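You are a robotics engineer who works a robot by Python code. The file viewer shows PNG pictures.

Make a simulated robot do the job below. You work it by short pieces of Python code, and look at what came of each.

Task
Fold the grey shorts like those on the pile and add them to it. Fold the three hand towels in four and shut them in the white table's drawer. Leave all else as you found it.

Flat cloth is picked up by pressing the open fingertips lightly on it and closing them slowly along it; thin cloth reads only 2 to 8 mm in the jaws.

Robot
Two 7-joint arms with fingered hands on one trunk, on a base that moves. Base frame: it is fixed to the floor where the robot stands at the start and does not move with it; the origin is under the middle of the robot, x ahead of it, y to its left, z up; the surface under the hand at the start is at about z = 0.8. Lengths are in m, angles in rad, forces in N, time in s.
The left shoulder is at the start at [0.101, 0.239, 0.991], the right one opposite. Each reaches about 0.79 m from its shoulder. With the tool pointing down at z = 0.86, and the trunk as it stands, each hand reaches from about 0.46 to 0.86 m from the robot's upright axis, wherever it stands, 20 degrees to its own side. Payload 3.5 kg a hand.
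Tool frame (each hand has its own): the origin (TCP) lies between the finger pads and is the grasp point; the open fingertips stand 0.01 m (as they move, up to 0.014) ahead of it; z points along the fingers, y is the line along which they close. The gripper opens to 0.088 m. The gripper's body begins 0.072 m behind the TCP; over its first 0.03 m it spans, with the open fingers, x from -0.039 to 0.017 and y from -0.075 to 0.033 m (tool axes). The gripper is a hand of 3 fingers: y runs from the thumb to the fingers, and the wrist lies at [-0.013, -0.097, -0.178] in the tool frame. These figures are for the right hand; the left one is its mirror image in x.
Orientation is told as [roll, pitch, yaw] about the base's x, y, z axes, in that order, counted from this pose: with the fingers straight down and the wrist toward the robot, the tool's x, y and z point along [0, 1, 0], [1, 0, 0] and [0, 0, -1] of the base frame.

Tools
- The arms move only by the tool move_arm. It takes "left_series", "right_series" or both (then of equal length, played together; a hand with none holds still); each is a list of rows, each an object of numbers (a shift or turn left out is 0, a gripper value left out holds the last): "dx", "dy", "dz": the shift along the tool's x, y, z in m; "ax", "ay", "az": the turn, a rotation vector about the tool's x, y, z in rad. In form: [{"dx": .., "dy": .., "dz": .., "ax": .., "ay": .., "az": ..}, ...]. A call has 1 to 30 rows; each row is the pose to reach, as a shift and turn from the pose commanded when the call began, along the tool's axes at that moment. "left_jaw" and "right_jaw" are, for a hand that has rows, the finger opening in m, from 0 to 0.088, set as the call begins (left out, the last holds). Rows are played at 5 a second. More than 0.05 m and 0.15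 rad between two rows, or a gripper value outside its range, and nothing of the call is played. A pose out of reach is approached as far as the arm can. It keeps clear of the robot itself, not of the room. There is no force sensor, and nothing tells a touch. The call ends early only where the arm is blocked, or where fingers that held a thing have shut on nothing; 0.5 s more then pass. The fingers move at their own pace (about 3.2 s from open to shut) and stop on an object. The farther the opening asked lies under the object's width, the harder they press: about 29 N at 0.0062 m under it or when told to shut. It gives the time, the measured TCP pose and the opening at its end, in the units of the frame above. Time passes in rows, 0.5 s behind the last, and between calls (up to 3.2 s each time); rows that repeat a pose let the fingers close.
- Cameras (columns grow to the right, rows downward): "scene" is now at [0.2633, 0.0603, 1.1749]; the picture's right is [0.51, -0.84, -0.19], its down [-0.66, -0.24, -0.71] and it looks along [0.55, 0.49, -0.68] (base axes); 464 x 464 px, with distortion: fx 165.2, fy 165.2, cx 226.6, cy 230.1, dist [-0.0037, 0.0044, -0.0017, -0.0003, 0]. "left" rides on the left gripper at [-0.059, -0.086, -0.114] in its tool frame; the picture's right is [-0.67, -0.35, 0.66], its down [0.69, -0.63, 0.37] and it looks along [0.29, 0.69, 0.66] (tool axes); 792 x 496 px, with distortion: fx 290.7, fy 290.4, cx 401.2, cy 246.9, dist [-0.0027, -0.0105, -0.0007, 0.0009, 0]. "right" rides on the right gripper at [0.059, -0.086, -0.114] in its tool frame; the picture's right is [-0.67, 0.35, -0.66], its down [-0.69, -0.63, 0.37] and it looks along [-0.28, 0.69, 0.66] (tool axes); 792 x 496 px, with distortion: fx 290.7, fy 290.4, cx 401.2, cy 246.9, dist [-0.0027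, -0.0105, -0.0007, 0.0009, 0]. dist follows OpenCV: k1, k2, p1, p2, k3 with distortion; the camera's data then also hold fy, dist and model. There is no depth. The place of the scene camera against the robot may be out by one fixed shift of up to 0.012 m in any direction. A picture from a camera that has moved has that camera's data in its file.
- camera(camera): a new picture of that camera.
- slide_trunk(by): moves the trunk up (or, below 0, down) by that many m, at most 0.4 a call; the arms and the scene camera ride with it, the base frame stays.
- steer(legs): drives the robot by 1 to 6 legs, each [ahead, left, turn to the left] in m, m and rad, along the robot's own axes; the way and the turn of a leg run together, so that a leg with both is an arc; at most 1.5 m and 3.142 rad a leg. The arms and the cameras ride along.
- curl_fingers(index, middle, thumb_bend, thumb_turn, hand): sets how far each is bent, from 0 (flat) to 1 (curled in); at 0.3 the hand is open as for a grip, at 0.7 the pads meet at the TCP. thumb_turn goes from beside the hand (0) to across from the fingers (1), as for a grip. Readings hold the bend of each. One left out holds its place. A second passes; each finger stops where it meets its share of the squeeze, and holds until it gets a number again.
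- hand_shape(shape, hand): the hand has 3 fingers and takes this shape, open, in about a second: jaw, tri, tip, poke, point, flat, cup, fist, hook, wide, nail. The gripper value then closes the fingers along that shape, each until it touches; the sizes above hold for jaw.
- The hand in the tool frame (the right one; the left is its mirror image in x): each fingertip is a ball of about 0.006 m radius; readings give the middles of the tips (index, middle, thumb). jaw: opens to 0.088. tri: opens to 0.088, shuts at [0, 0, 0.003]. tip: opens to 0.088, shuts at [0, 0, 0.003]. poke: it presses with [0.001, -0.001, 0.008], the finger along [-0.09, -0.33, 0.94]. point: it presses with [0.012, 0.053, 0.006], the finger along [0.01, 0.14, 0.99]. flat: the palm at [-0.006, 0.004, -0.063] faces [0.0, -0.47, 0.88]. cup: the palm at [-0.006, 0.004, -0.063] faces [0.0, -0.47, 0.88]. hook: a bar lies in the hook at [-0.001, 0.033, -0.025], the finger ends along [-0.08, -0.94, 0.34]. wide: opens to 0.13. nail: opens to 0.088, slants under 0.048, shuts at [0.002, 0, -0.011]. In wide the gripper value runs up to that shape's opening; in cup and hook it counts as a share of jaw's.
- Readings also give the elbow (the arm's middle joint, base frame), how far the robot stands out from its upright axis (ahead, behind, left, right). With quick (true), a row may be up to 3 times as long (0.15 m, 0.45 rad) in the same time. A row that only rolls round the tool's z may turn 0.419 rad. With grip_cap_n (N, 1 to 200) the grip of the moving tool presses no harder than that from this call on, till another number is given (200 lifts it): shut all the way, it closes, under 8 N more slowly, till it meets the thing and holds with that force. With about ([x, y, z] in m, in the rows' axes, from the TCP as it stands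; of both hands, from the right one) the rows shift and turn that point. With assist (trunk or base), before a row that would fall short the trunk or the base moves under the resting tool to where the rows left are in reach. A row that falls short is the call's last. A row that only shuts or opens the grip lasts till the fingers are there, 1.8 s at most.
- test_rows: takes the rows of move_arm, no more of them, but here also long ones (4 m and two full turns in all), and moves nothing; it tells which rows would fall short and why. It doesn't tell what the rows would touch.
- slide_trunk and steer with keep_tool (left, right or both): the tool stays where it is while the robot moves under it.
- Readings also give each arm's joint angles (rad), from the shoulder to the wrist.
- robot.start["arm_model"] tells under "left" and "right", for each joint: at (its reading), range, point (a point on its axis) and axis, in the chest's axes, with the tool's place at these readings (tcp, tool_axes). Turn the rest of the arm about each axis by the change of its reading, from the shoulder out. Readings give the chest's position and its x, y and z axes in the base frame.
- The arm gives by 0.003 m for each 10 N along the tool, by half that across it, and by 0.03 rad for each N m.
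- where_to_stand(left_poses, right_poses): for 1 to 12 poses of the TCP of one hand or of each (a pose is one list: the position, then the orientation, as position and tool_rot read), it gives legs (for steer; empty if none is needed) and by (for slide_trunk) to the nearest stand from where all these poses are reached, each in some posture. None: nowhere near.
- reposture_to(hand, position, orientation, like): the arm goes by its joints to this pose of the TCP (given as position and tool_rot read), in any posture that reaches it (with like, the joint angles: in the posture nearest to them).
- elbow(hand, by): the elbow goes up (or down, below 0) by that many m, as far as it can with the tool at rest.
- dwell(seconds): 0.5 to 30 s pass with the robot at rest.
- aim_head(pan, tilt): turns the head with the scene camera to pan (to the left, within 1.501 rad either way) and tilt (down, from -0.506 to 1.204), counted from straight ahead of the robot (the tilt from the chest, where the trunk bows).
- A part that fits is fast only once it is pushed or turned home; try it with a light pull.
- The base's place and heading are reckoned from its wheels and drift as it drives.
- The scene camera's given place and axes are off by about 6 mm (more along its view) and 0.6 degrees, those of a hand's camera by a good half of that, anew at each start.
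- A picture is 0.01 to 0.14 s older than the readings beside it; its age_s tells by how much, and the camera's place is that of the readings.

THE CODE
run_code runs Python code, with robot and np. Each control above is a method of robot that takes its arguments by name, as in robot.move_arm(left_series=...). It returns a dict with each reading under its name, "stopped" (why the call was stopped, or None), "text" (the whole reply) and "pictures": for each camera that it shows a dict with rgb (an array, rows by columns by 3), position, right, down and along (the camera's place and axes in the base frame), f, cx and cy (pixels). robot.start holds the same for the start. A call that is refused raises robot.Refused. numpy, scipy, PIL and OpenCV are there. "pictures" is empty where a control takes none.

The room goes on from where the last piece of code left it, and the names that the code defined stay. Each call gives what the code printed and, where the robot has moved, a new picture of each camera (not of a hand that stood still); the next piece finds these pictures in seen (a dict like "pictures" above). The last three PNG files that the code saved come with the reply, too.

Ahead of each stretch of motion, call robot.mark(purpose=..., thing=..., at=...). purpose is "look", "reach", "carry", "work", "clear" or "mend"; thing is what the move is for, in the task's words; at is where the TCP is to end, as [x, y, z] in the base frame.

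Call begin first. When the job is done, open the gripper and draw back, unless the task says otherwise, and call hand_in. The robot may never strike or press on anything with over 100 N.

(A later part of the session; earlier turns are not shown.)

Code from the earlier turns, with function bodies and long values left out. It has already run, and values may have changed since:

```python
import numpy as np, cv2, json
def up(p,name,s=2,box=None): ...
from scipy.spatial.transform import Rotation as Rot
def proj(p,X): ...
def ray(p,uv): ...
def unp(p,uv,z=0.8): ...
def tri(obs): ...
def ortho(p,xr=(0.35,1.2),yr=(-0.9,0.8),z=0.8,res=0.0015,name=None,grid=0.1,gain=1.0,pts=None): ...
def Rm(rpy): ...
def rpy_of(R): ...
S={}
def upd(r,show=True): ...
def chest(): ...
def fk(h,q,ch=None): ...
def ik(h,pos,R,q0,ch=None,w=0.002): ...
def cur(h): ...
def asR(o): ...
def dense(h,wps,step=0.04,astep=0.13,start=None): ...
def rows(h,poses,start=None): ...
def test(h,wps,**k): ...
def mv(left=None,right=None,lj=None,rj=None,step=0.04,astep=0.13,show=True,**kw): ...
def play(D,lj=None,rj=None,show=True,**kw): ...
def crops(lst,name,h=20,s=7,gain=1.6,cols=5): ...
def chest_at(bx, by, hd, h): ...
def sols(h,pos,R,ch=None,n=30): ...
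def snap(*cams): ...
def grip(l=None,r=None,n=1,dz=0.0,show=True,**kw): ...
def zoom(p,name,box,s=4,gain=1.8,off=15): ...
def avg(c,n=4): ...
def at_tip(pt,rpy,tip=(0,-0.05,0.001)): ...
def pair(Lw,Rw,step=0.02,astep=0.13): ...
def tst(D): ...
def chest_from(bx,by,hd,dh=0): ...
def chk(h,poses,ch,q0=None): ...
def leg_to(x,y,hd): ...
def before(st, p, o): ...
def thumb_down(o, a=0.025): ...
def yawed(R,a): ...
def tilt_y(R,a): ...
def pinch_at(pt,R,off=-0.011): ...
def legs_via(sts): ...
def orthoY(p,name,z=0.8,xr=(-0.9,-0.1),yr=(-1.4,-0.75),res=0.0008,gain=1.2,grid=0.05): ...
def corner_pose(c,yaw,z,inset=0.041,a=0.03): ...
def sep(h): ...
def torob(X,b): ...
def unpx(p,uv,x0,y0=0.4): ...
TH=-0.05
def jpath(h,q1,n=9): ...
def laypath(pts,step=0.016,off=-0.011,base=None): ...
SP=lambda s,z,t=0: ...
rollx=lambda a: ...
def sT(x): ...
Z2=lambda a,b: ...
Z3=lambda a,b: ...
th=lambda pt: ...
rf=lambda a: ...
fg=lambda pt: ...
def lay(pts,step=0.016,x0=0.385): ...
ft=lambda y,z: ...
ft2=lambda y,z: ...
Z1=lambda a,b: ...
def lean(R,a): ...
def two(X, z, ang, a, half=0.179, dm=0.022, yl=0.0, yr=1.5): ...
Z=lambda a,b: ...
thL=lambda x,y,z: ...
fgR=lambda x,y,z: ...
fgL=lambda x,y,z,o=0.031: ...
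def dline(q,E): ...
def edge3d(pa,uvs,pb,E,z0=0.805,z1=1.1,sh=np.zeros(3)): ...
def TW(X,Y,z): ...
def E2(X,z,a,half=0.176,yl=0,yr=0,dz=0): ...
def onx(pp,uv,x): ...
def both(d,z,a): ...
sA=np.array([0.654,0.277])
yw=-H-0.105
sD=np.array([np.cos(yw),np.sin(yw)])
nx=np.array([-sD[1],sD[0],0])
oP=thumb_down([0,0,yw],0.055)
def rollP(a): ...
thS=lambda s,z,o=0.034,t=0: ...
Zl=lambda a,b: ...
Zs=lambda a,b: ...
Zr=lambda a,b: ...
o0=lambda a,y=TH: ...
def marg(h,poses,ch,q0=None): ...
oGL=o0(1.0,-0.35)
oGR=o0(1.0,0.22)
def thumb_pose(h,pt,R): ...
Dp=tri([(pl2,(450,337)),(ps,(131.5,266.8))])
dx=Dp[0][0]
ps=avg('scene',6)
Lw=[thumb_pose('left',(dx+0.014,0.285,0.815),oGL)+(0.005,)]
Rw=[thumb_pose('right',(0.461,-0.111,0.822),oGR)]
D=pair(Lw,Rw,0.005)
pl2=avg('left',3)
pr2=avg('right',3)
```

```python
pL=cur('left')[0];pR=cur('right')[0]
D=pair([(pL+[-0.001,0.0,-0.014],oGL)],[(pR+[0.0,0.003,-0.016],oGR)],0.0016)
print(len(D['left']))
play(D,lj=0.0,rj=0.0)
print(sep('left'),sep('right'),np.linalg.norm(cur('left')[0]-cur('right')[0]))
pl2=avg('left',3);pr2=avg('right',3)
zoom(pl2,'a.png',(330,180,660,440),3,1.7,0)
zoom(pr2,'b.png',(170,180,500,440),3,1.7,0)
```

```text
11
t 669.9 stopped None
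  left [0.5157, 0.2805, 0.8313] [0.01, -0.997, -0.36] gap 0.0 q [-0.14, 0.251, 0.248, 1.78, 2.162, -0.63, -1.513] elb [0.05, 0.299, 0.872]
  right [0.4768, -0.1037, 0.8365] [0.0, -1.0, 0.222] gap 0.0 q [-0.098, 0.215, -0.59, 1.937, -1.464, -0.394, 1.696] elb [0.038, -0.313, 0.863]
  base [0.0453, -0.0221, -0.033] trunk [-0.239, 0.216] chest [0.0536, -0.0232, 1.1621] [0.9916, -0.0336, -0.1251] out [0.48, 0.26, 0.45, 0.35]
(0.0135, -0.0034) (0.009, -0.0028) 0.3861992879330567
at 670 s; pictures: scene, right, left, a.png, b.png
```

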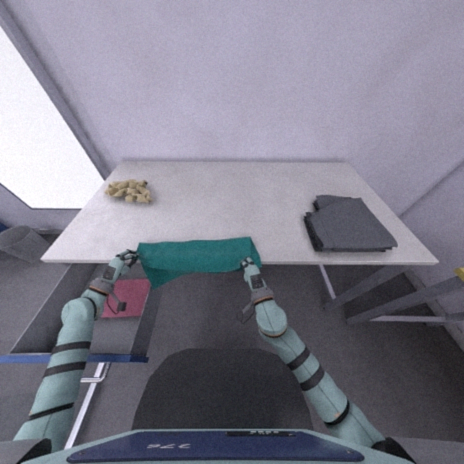

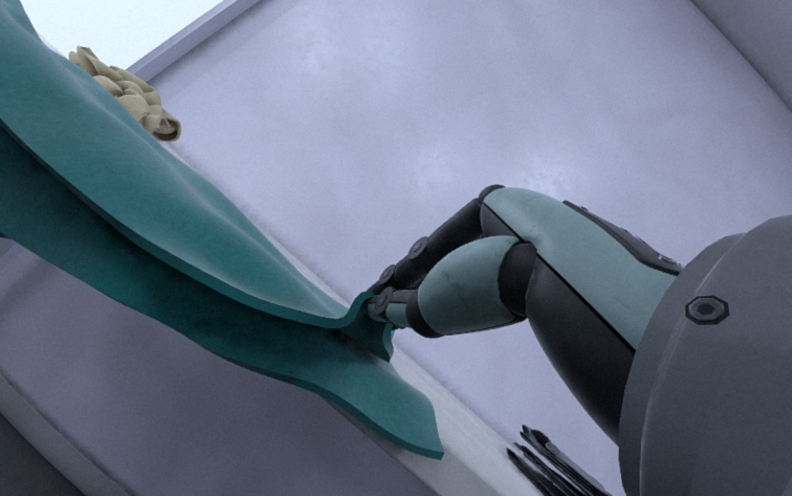

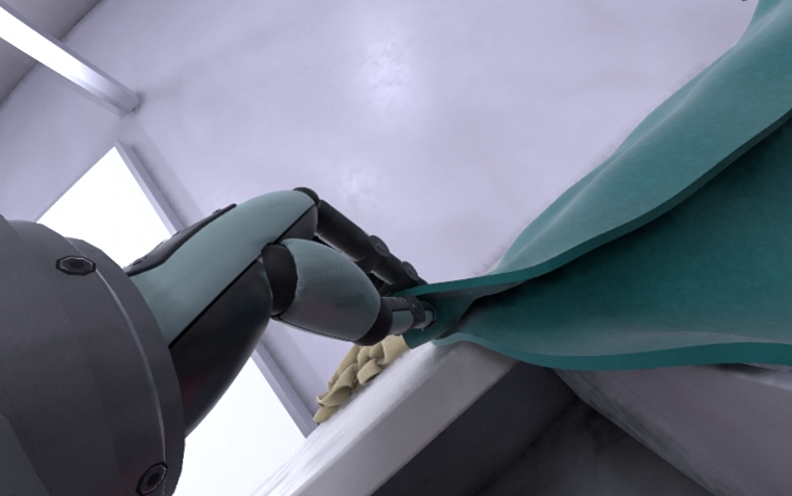

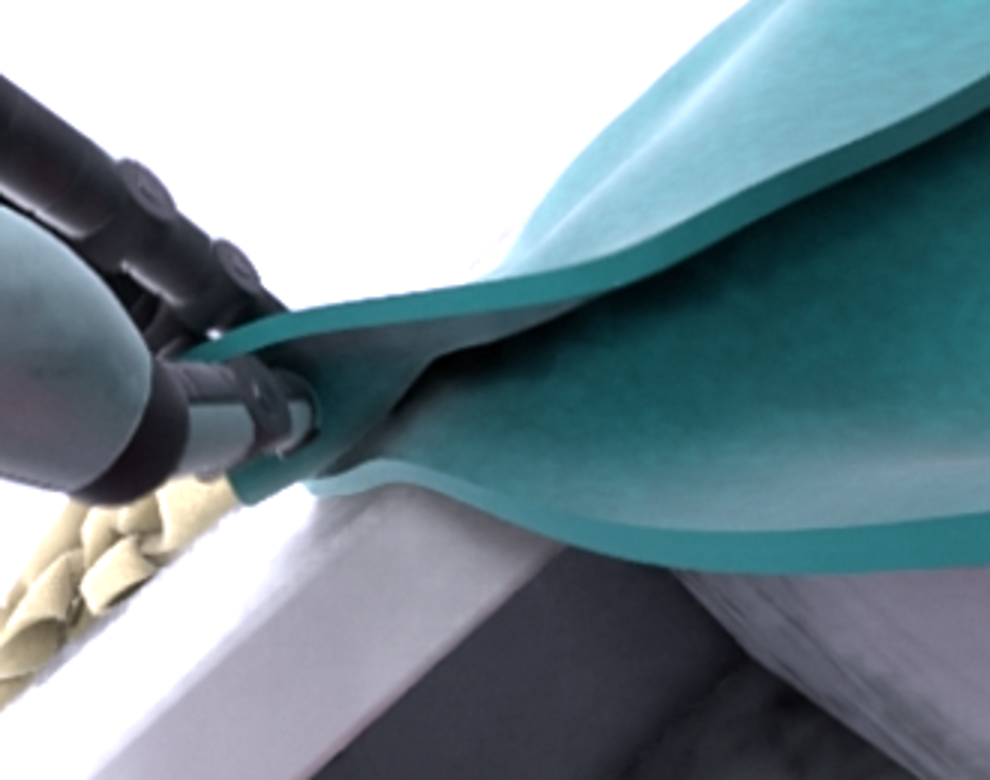

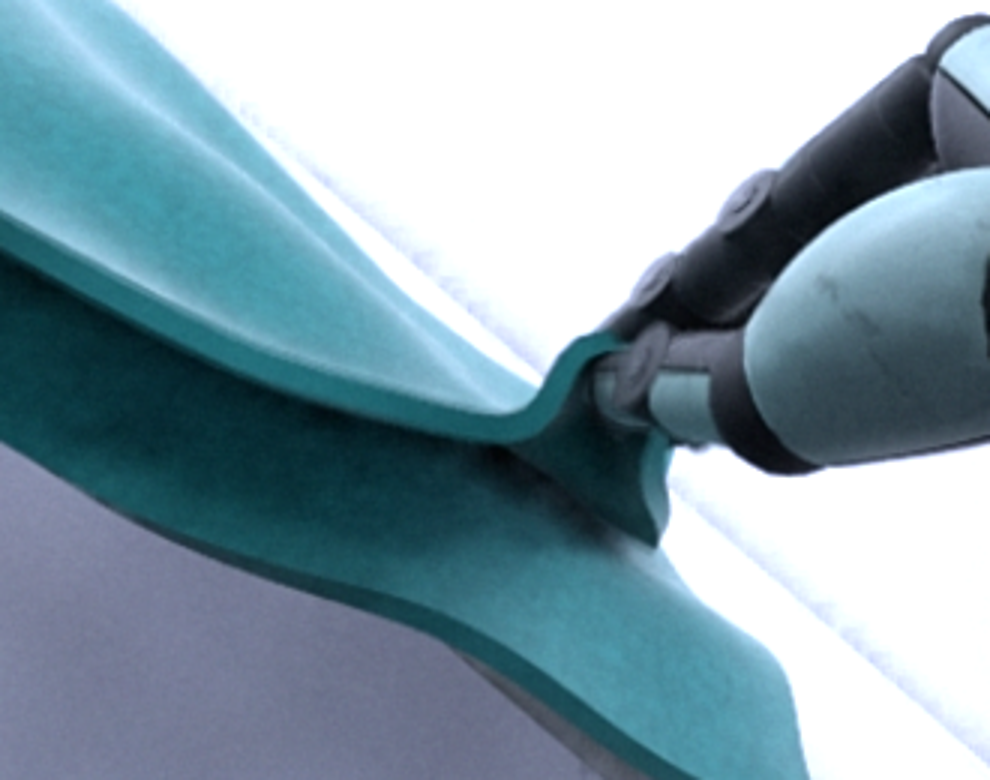

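```python
nE=np.array([np.cos(TH),np.sin(TH),0]);tE=np.array([-np.sin(TH),np.cos(TH),0])
def EP(d,s,z): return np.array([0.5,0,0])+d*nE+s*tE+np.array([0,0,z])
def leanE(R,a): return Rot.from_rotvec(a*tE).as_matrix()@R    # a>0: fingers point more down
def E3(d,sc,z,a,half=0.193,RL=None,RR=None,dd=0,dz=0):
    RL=oGL if RL is None else RL;RR=oGR if RR is None else RR
    return pinch_at(EP(d+dd,sc+half,z+dz),leanE(RL,a),-0.003),pinch_at(EP(d-dd,sc-half,z-dz),leanE(RR,a),-0.003)
def run2(WP,step=0.02,**kw):
    D=pair([w[0] for w in WP],[w[1] for w in WP],step)
    if tst(D): play(D,**kw);return True
    return False
robot.mark(purpose='work',thing='teal hand towel',at=EP(-0.035,0.40,1.065).tolist())
WP=[E3(-0.01,0.10,0.90,0.1),E3(-0.025,0.15,1.0,0.25),E3(-0.035,0.20,1.065,0.35)]
run2(WP,0.02)
print(sep('left'),sep('right'))
ps=avg('scene',6)
zoom(ps,'a.png',(40,150,300,340),3.8,1.4,0)
```

```text
t 674.5 stopped None
  left [0.4863, 0.3942, 1.0667] [-0.136, -0.661, -0.25] gap 0.0 q [-0.833, 1.445, 0.812, 2.082, 2.279, -0.23, -0.517] elb [0.032, 0.511, 1.176]
  right [0.468, 0.0097, 1.0666] [0.112, -0.66, 0.129] gap 0.0 q [0.677, -0.065, -0.747, 2.316, 0.192, -2.028, 1.271] elb [0.257, -0.2089, 0.911]
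  base [0.0453, -0.0221, -0.033] trunk [-0.239, 0.216] chest [0.0542, -0.0215, 1.1622] [0.9915, -0.0337, -0.1255] out [0.45, 0.26, 0.6, 0.3]
(0.0122, -0.0036) (0.0032, -0.0025)
at 675 s; pictures: scene, right, left, a.png
```

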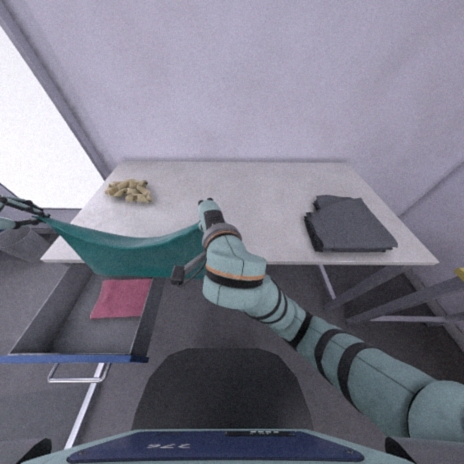

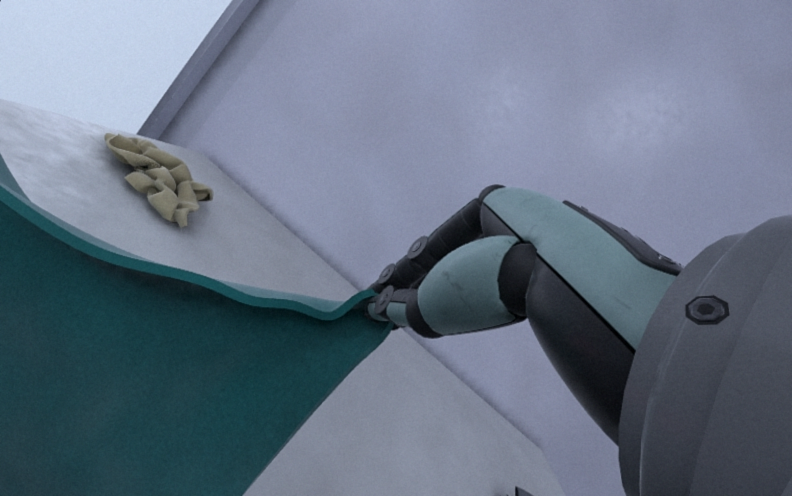

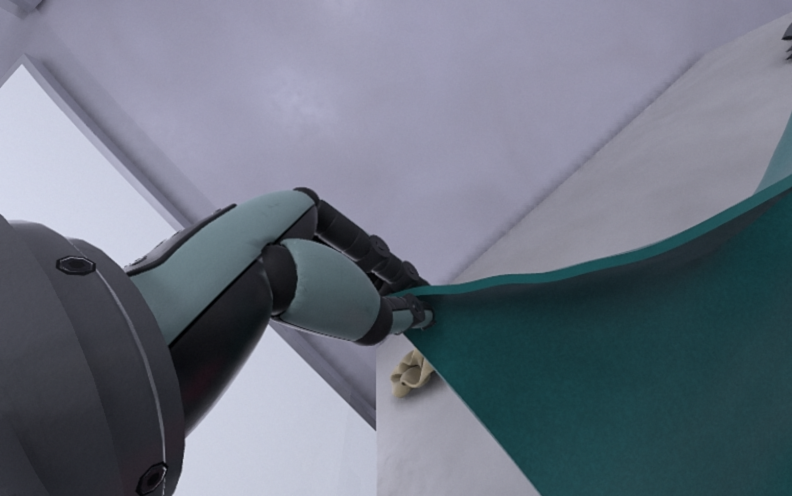

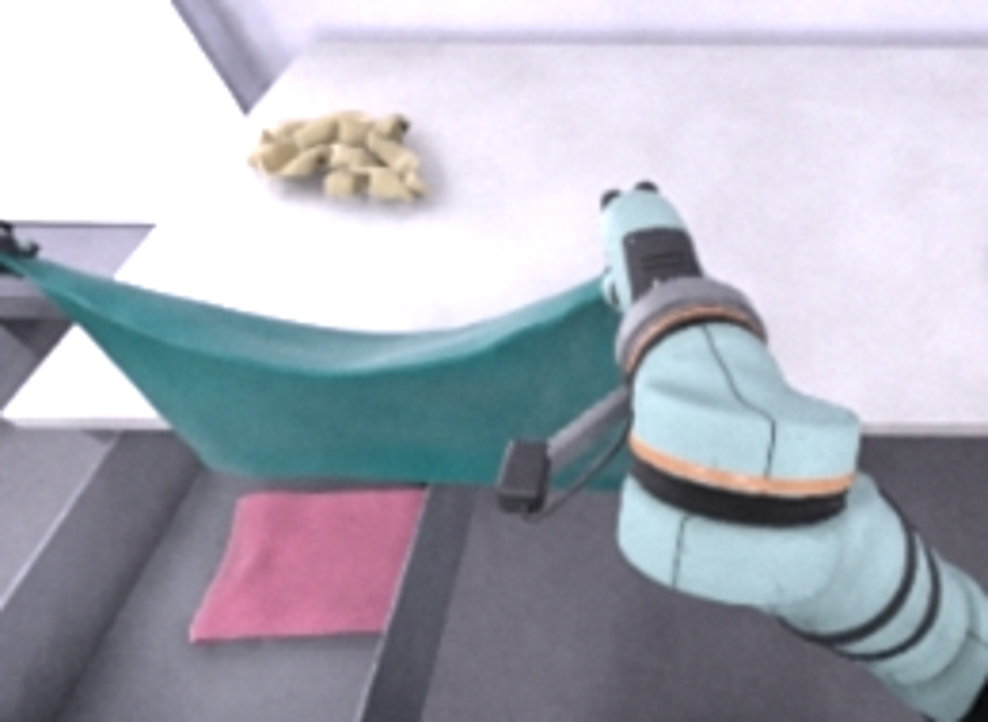

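```python
robot.mark(purpose='work',thing='teal hand towel',at=EP(0.18,0.40,0.96).tolist())
WP=[E3(0.03,0.20,1.04,0.42,0.196),E3(0.11,0.20,1.005,0.5,0.198),E3(0.18,0.20,0.96,0.55,0.198)]
run2(WP,0.015)
print(sep('left'),sep('right'))
ps=avg('scene',6)
zoom(ps,'a.png',(60,170,280,320),4.5,1.4,0)
ortho(ps,(0.40,0.75),(-0.15,0.55),0.805,0.0007,'b.png',grid=0.05,gain=1.4)
```

```text
t 678.9 stopped None
  left [0.702, 0.3886, 0.9622] [-0.164, -0.469, -0.234] gap 0.0 q [0.792, 1.288, -0.691, 1.257, 2.147, -0.487, -0.386] elb [0.263, 0.471, 1.11]
  right [0.6823, -0.0066, 0.9614] [0.159, -0.462, 0.113] gap 0.0 q [1.063, 0.307, -0.759, 1.492, 0.447, -1.257, 1.367] elb [0.357, -0.293, 1.005]
  base [0.0453, -0.0221, -0.033] trunk [-0.239, 0.216] chest [0.056, -0.0221, 1.1623] [0.9913, -0.0337, -0.1269] out [0.67, 0.26, 0.58, 0.33]
(0.0122, -0.0036) (0.0032, -0.0025)
at 679 s; pictures: scene, right, left, a.png, b.png
```

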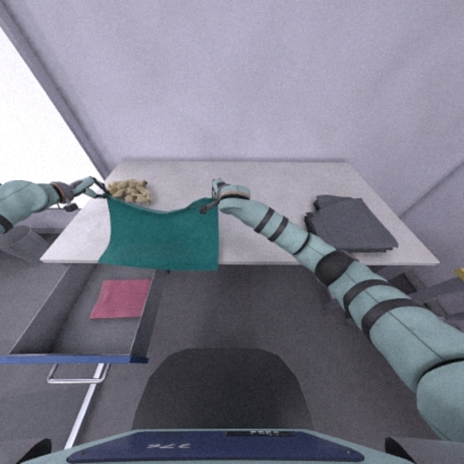

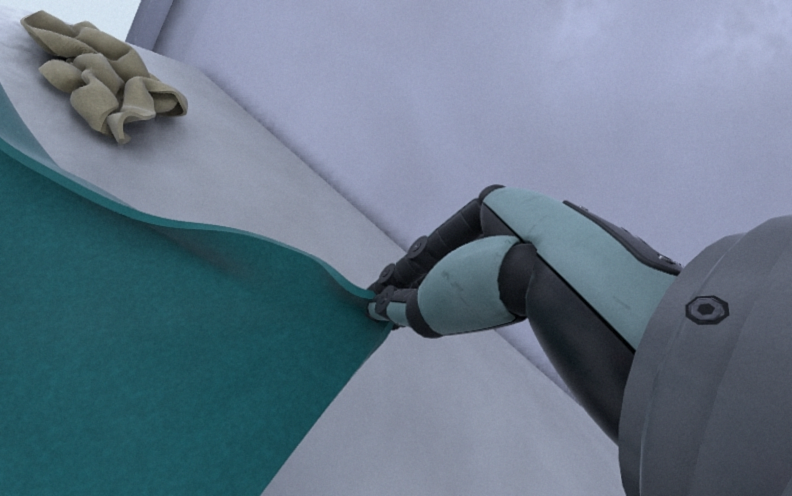

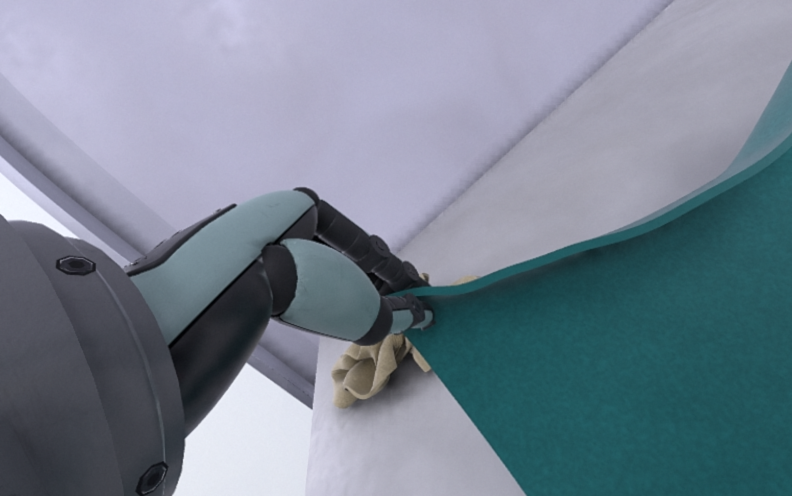

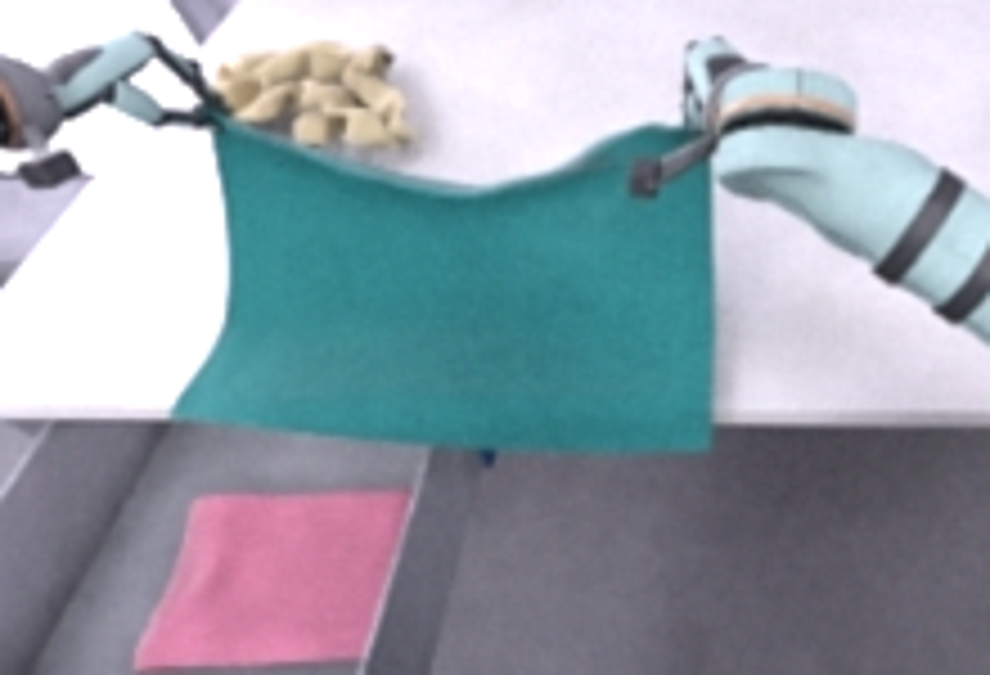

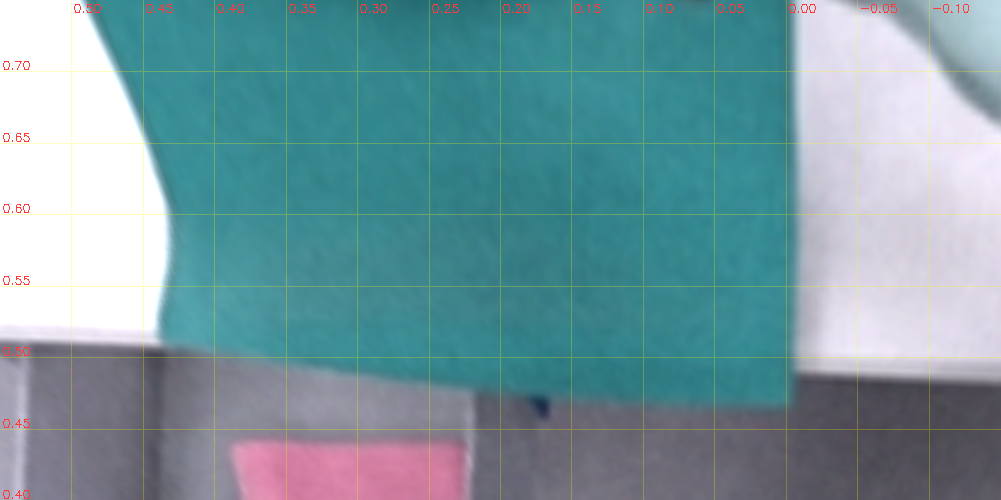

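```python
WP=[E3(0.155,0.205,0.925,0.45,0.2,dd=0.005),E3(0.085,0.207,0.915,0.3,0.202,dd=0.008),E3(0.025,0.208,0.875,0.15,0.203,dd=0.011),E3(-0.008,0.208,0.835,0.05,0.203,dd=0.013)]
run2(WP,0.014)
print(sep('left'),sep('right'))
ps=avg('scene',6);pl2=avg('left',3);pr2=avg('right',3)
ortho(ps,(0.40,0.75),(-0.15,0.55),0.81,0.0007,'b.png',grid=0.05,gain=1.4)
```

```text
t 684.0 stopped None
  left [0.5265, 0.4082, 0.8378] [-0.038, -0.949, -0.316] gap 0.0 q [-0.082, 0.557, 0.346, 1.504, 2.496, -0.78, -1.491] elb [0.076, 0.384, 0.908]
  right [0.4818, 0.0064, 0.8373] [0.017, -0.951, 0.206] gap 0.0 q [0.487, 0.321, -1.229, 1.785, -0.796, -1.312, 1.95] elb [0.2079, -0.326, 0.886]
  base [0.0453, -0.0221, -0.033] trunk [-0.239, 0.216] chest [0.0543, -0.0224, 1.1618] [0.9915, -0.0336, -0.126] out [0.48, 0.26, 0.57, 0.35]
(0.0106, -0.0028) (0.003, -0.0026)
at 684 s; pictures: scene, right, left, b.png
```

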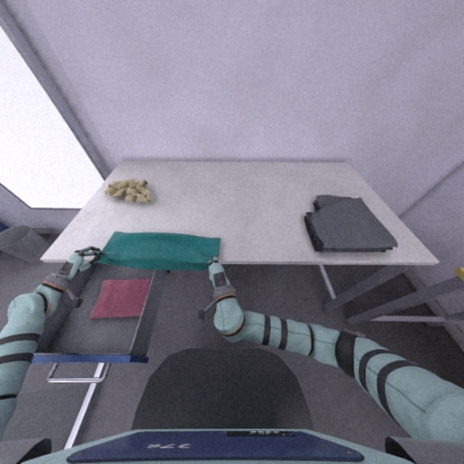

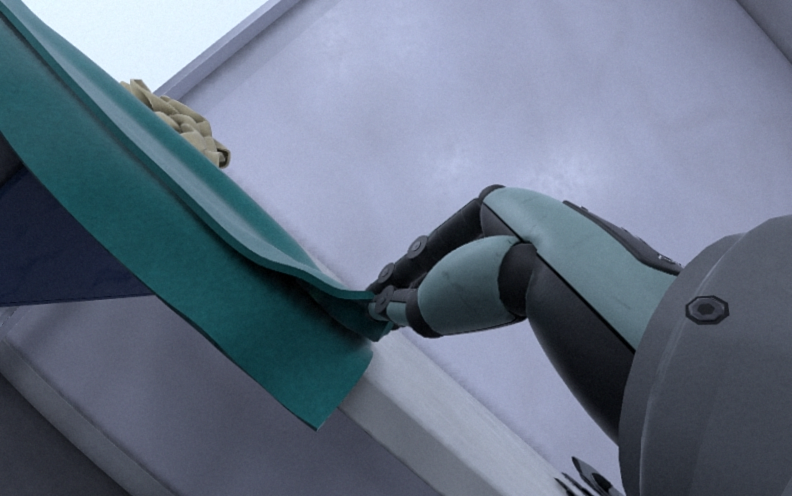

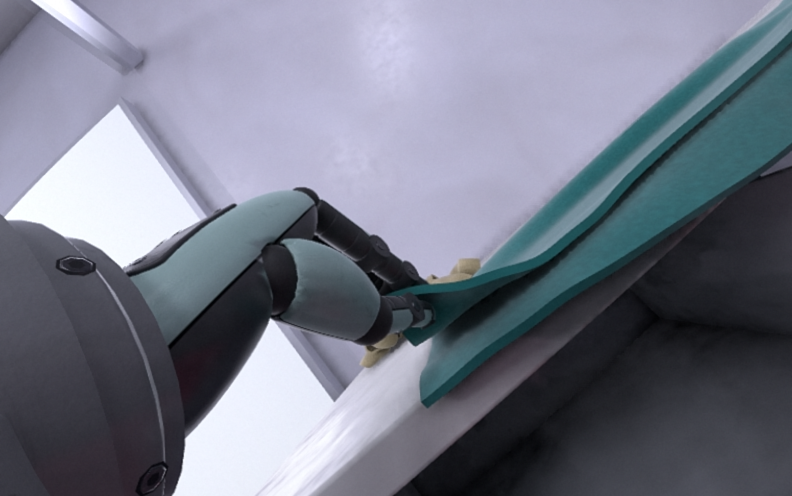

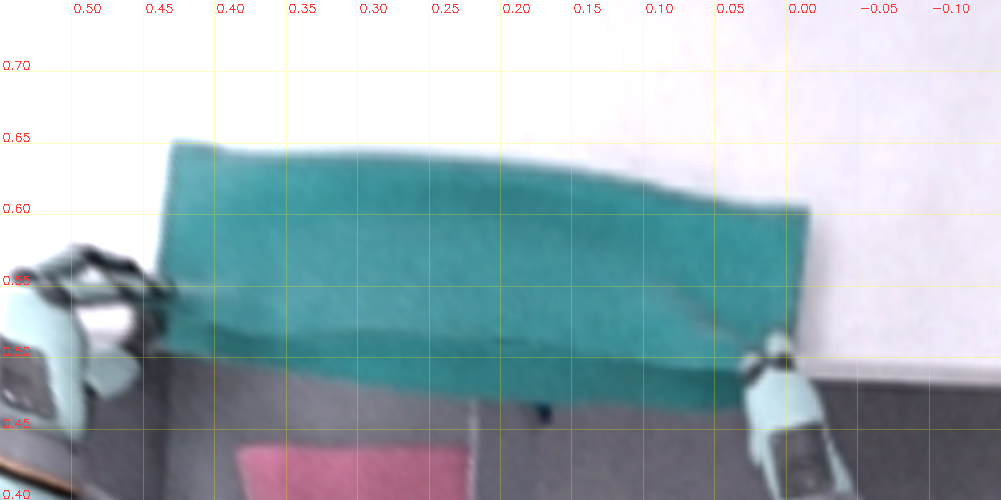

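```python
WP=[E3(-0.012,0.209,0.865,0.05,0.206,dd=0.013),E3(-0.03,0.209,0.845,0.0,0.207,dd=0.013),E3(-0.03,0.209,0.822,0.0,0.206,dd=0.013)]
run2(WP,0.01)
print(sep('left'),sep('right'))
ps=avg('scene',6);pl2=avg('left',3);pr2=avg('right',3)
ortho(ps,(0.40,0.75),(-0.15,0.55),0.81,0.0007,'b.png',grid=0.05,gain=1.4)
```

```text
t 686.7 stopped None
  left [0.5059, 0.415, 0.8248] [0.0, -1.002, -0.347] gap 0.0 q [-0.086, 0.452, 0.452, 1.456, 2.524, -0.951, -1.529] elb [0.071, 0.36, 0.894]
  right [0.458, 0.0055, 0.8244] [0.0, -0.997, 0.222] gap 0.0 q [0.436, 0.321, -1.279, 1.763, -0.918, -1.344, 2.03] elb [0.191, -0.328, 0.88]
  base [0.0453, -0.0221, -0.033] trunk [-0.239, 0.216] chest [0.0543, -0.0225, 1.1616] [0.9915, -0.0336, -0.126] out [0.46, 0.26, 0.58, 0.36]
(0.0106, -0.0028) (0.003, -0.0026)
at 687 s; pictures: scene, right, left, b.png
```

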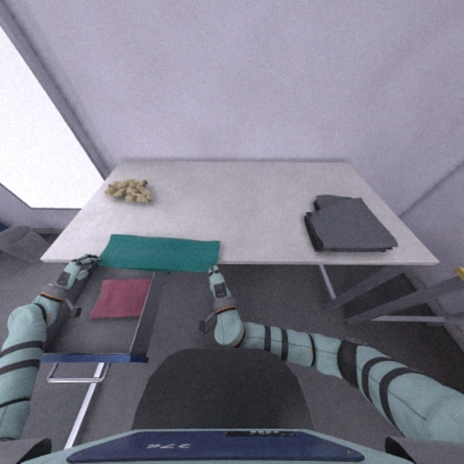

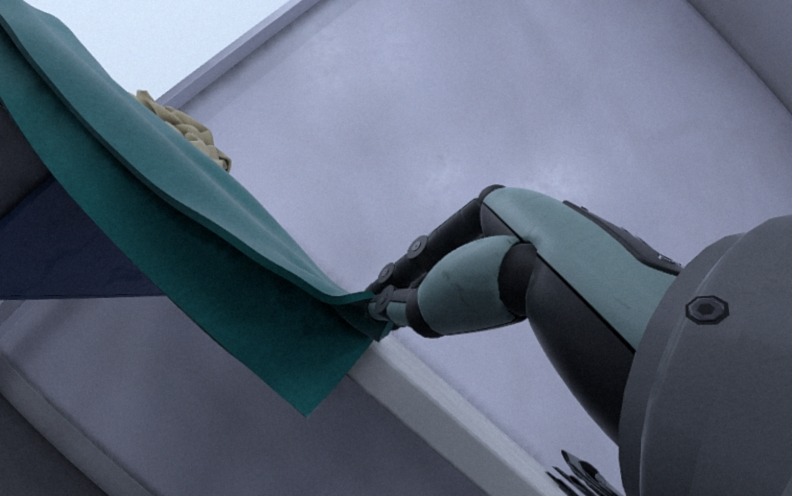

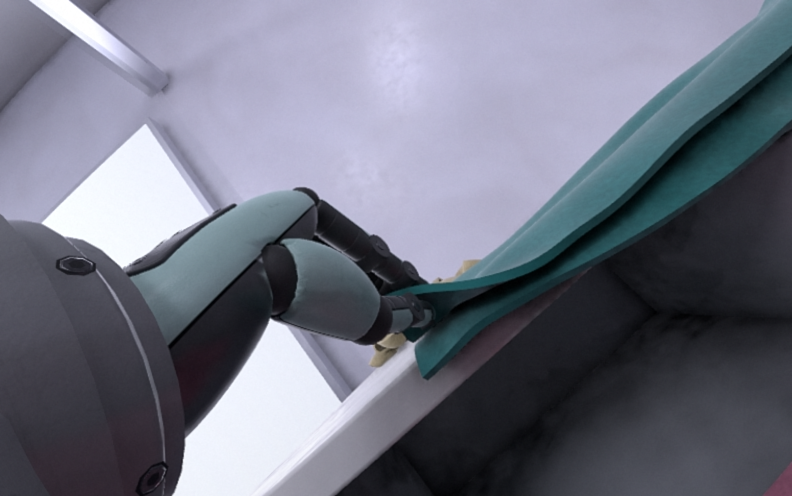

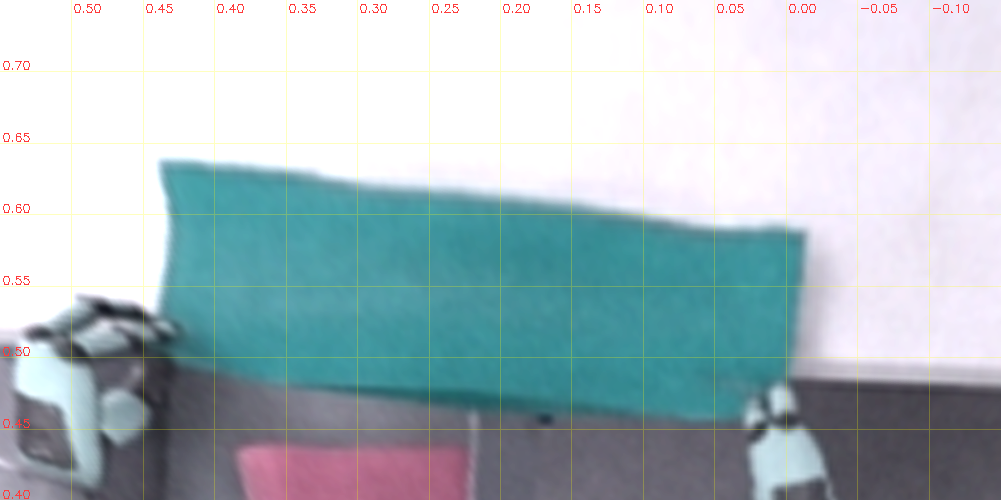

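```python
robot.mark(purpose='mend',thing='teal hand towel',at=EP(0.19,0.41,0.955).tolist())
WP=[E3(0.0,0.209,0.885,0.15,0.206,dd=0.008),E3(0.07,0.208,0.945,0.35,0.205),E3(0.14,0.207,0.965,0.5,0.205,dd=-0.005),E3(0.192,0.206,0.955,0.55,0.205,dd=-0.008)]
run2(WP,0.016)
print(sep('left'),sep('right'))
ps=avg('scene',6)
ortho(ps,(0.40,0.75),(-0.15,0.55),0.803,0.0007,'b.png',grid=0.05,gain=1.4)
```

```text
t 691.9 stopped None
  left [0.707, 0.3993, 0.9556] [-0.169, -0.462, -0.232] gap 0.0 q [0.745, 1.206, -0.536, 1.178, 2.087, -0.604, -0.386] elb [0.267, 0.464, 1.088]
  right [0.7023, -0.0103, 0.9564] [0.161, -0.462, 0.106] gap 0.0 q [1.061, 0.264, -0.7, 1.396, 0.414, -1.182, 1.276] elb [0.356, -0.281, 1.003]
  base [0.0453, -0.0221, -0.033] trunk [-0.239, 0.216] chest [0.0567, -0.022, 1.1624] [0.9913, -0.0337, -0.1274] out [0.68, 0.26, 0.58, 0.32]
(0.0106, -0.0028) (0.0025, -0.0016)
at 692 s; pictures: scene, right, left, b.png
```

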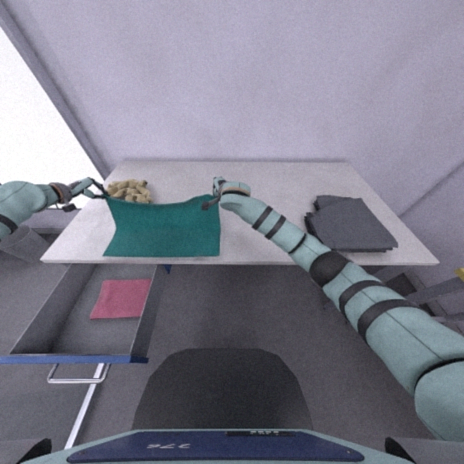

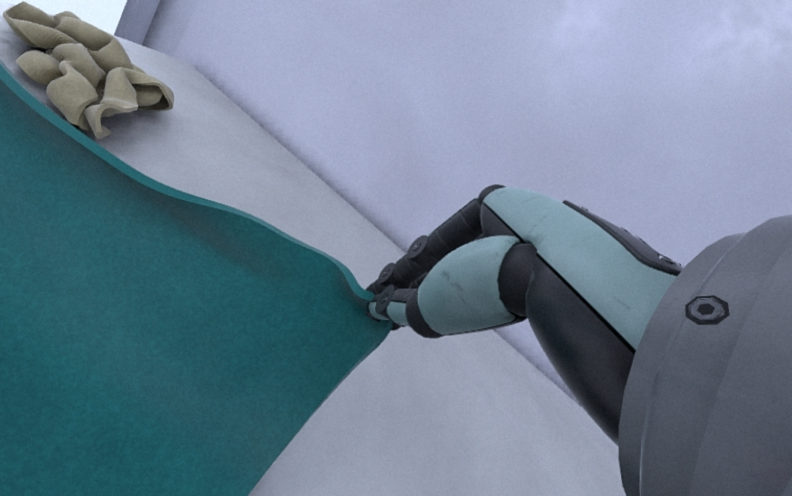

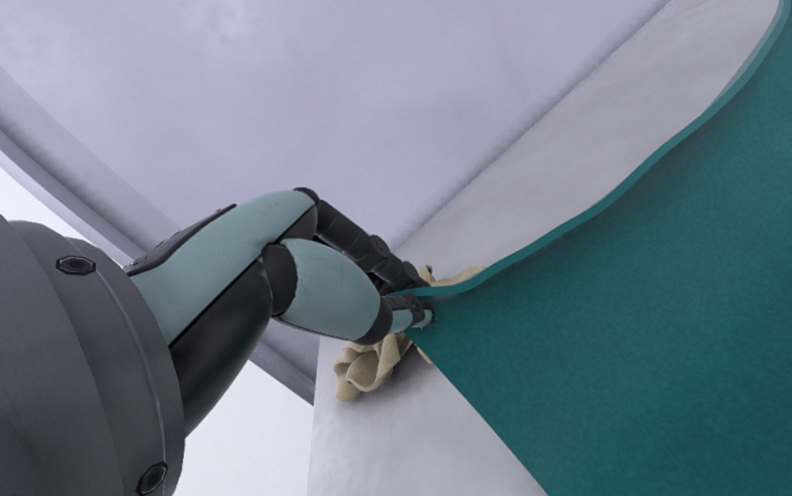

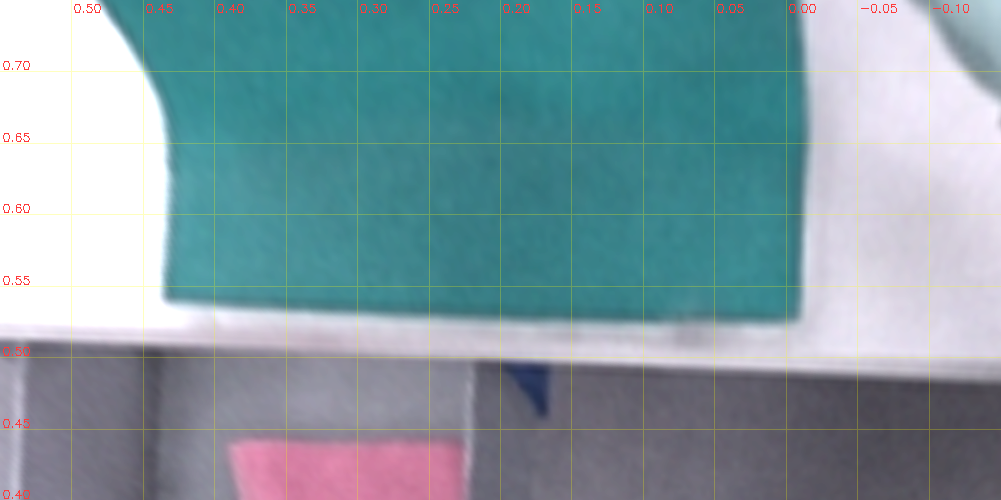

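```python
robot.mark(purpose='work',thing='teal hand towel',at=EP(0.025,0.41,0.83).tolist())
WP=[E3(0.165,0.205,0.94,0.45,0.2055,dd=-0.004),E3(0.10,0.204,0.925,0.3,0.206),E3(0.05,0.2035,0.885,0.15,0.2065),E3(0.024,0.2035,0.848,0.05,0.2065,dd=0.001),E3(0.022,0.2035,0.83,0.05,0.2065,dd=0.001)]
run2(WP,0.014)
print(sep('left'),sep('right'))
ps=avg('scene',6)
ortho(ps,(0.40,0.75),(-0.15,0.55),0.808,0.0007,'b.png',grid=0.05,gain=1.4)
```

```text
t 696.9 stopped None
  left [0.5446, 0.4083, 0.8328] [-0.037, -0.951, -0.319] gap 0.0 q [-0.007, 0.52, 0.375, 1.435, 2.429, -0.834, -1.454] elb [0.098, 0.374, 0.901]
  right [0.5221, -0.0036, 0.8322] [0.016, -0.95, 0.204] gap 0.0 q [0.468, 0.293, -1.091, 1.695, -0.869, -1.122, 1.899] elb [0.206, -0.32, 0.883]
  base [0.0453, -0.0221, -0.033] trunk [-0.239, 0.216] chest [0.0546, -0.0225, 1.1615] [0.9914, -0.0336, -0.1263] out [0.5, 0.26, 0.57, 0.35]
(0.0105, -0.0029) (0.0025, -0.0016)
at 697 s; pictures: scene, right, left, b.png
```

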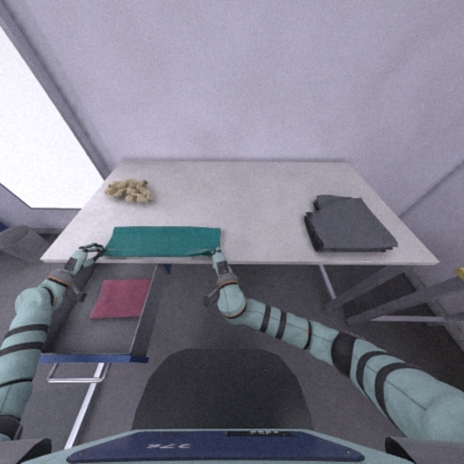

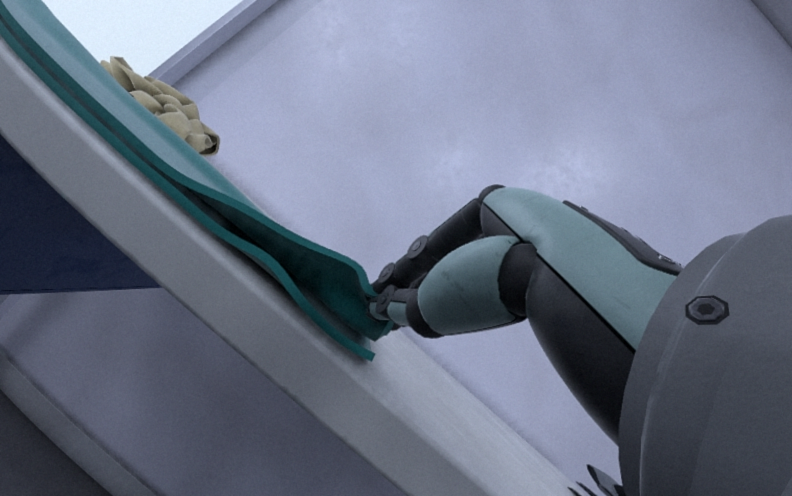

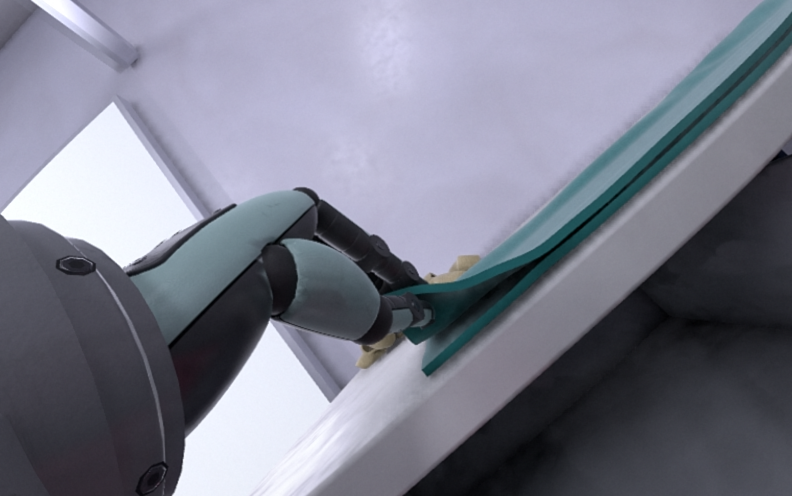

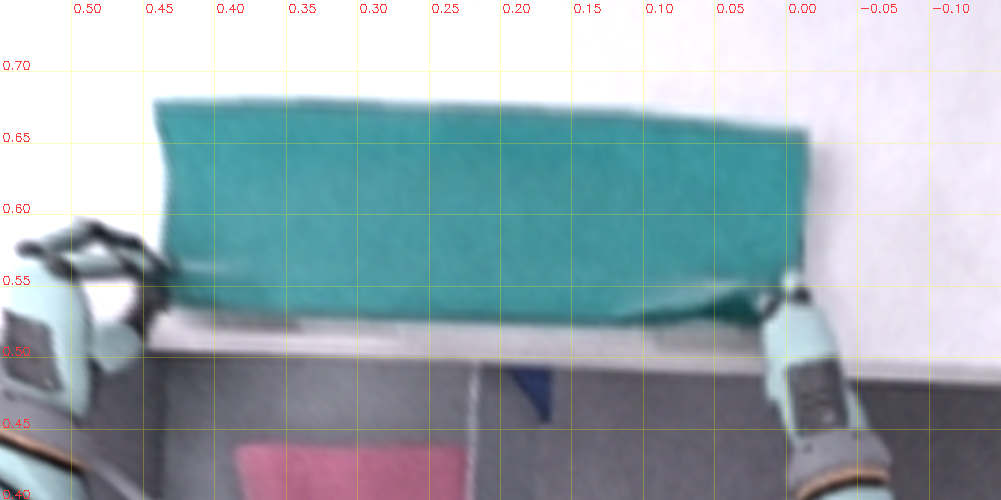

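```python
robot.mark(purpose='clear',thing='teal hand towel',at=[0.49,0.43,0.88])
(pL,RL),(pR,RR)=cur('left'),cur('right')
Lw=[(pL+[0,0,0.006],RL,0.0015),(pL+[-0.04,0.014,0.012],RL,0.012),(pL+[-0.055,0.02,0.05],RL,0.02)]
Rw=[(pR+[-0.004,0,0.004],RR),(pR+[-0.044,-0.012,0.008],RR),(pR+[-0.06,-0.03,0.05],RR)]
D=pair(Lw,Rw,0.012)
print(len(D['left']))
if tst(D): play(D,lj=0.028,rj=0.028)
ps=avg('scene',6)
ortho(ps,(0.40,0.75),(-0.15,0.55),0.808,0.0007,'b.png',grid=0.05,gain=1.4)
print(sA,sD,nx,yw,oP)
```

```text
11
t 699.5 stopped None
  left [0.4895, 0.4283, 0.8824] [-0.037, -0.949, -0.321] gap 0.0281 q [-0.208, 0.6, 0.447, 1.662, 2.473, -0.796, -1.339] elb [0.04, 0.397, 0.925]
  right [0.4624, -0.0339, 0.882] [0.016, -0.95, 0.204] gap 0.0285 q [0.354, 0.419, -1.11, 2.056, -0.77, -1.236, 1.728] elb [0.171, -0.36, 0.883]
  base [0.0453, -0.0221, -0.033] trunk [-0.239, 0.216] chest [0.0536, -0.0227, 1.1623] [0.9916, -0.0336, -0.1249] out [0.46, 0.26, 0.59, 0.4]
[0.654 0.277] [-0.10480717 -0.99449256] [ 0.99449256 -0.10480717  0.        ] -1.6757963267948965 [[ 0.99449256 -0.10464869 -0.00576149]
 [-0.10480717 -0.99298877 -0.05466952]
 [ 0.          0.05497228 -0.99848788]]
at 699 s; pictures: scene, right, left, b.png
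```

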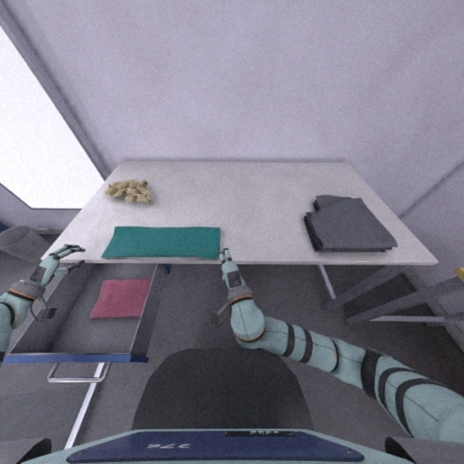

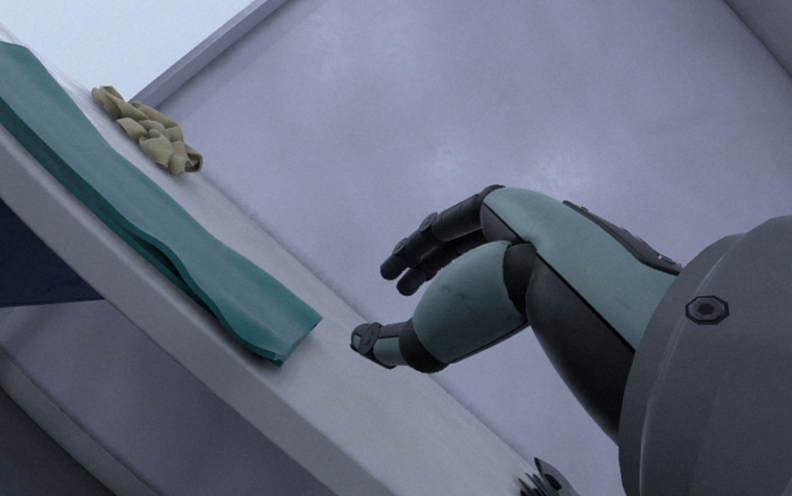

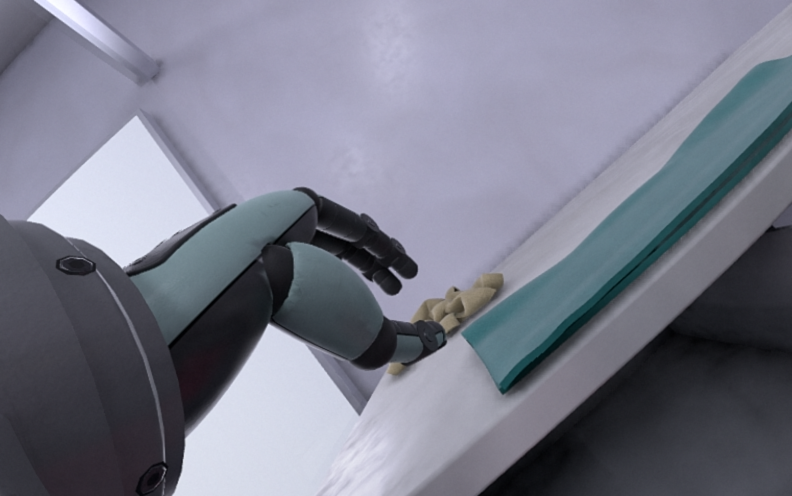

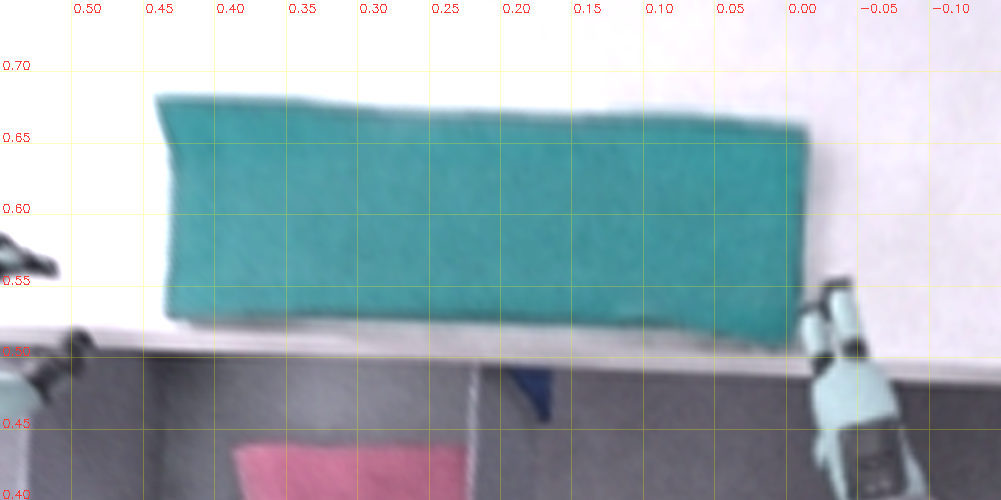

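```python
sA=np.array([0.600,0.427]);sB=np.array([0.586,-0.019]);sD=(sB-sA)/np.linalg.norm(sB-sA)
yw=np.arctan2(sD[1],sD[0]);nx=np.array([-sD[1],sD[0],0]);oP=thumb_down([0,0,yw],0.055)
print(yw,nx,np.linalg.norm(sB-sA))
robot.mark(purpose='reach',thing='teal hand towel',at=SP(0.047,0.811).tolist())
pre=SP(0.047,0.90)-np.array([0.125,-0.004,0])
D={'left':dense('left',[((0.485,0.41,0.92),o0(0.5,-0.8)),(pre,oP)],0.035),
   'right':dense('right',[((0.48,-0.15,0.95),o0(0.6,0.45)),((0.53,-0.30,0.98),o0(0.0,0.9))],0.035)}
ch=chest_from(0.17,-0.026,-0.033,0)
print(marg('left',[((0.61,0.41,0.92),o0(0.5,-0.8)),(SP(0.047,0.90),oP),(SP(0.047,0.811),oP),(SP(0.2,0.95),rollP(0.5)),(SP(0.357,0.84),rollP(1.05))],ch))
play(D,lj=0.056,rj=0.05,show=False) if tst({'left':D['left']}) and tst({'right':D['right']}) else print('no')
upd(robot.steer(legs=[[0.125,0.0,0.0]]))
pl=avg('left',3);ps=avg('scene',6)
ortho(pl,(0.45,0.75),(0.2,0.55),0.808,0.0004,'a.png',grid=0.05,gain=1.4)
```

```text
-1.6021761574243063 [ 0.99950769 -0.03137468  0.        ] 0.44621967684090313
(0.28, 0.0, array([ 1.24,  0.47, -1.28,  1.6 ,  1.95, -2.29,  0.61]), array([0.52, 0.25, 1.06]))
t 704.5 stopped None
  left [0.5989, 0.3817, 0.9007] [0.009, -0.051, -1.602] gap 0.0554 q [0.396, 1.321, -0.262, 1.471, 2.597, -1.801, -0.967] elb [0.323, 0.491, 1.089]
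  right [0.6592, -0.3026, 0.9795] [0.002, -0.002, 0.909] gap 0.0483 q [1.281, 1.492, -1.211, 1.881, 2.114, -0.913, -0.122] elb [0.365, -0.536, 1.205]
  base [0.1757, -0.0258, -0.028] trunk [-0.239, 0.216] chest [0.1831, -0.0275, 1.1623] [0.9915, -0.0287, -0.1267] out [0.54, 0.26, 0.6, 0.57]
at 704 s; pictures: scene, right, left, a.png
```

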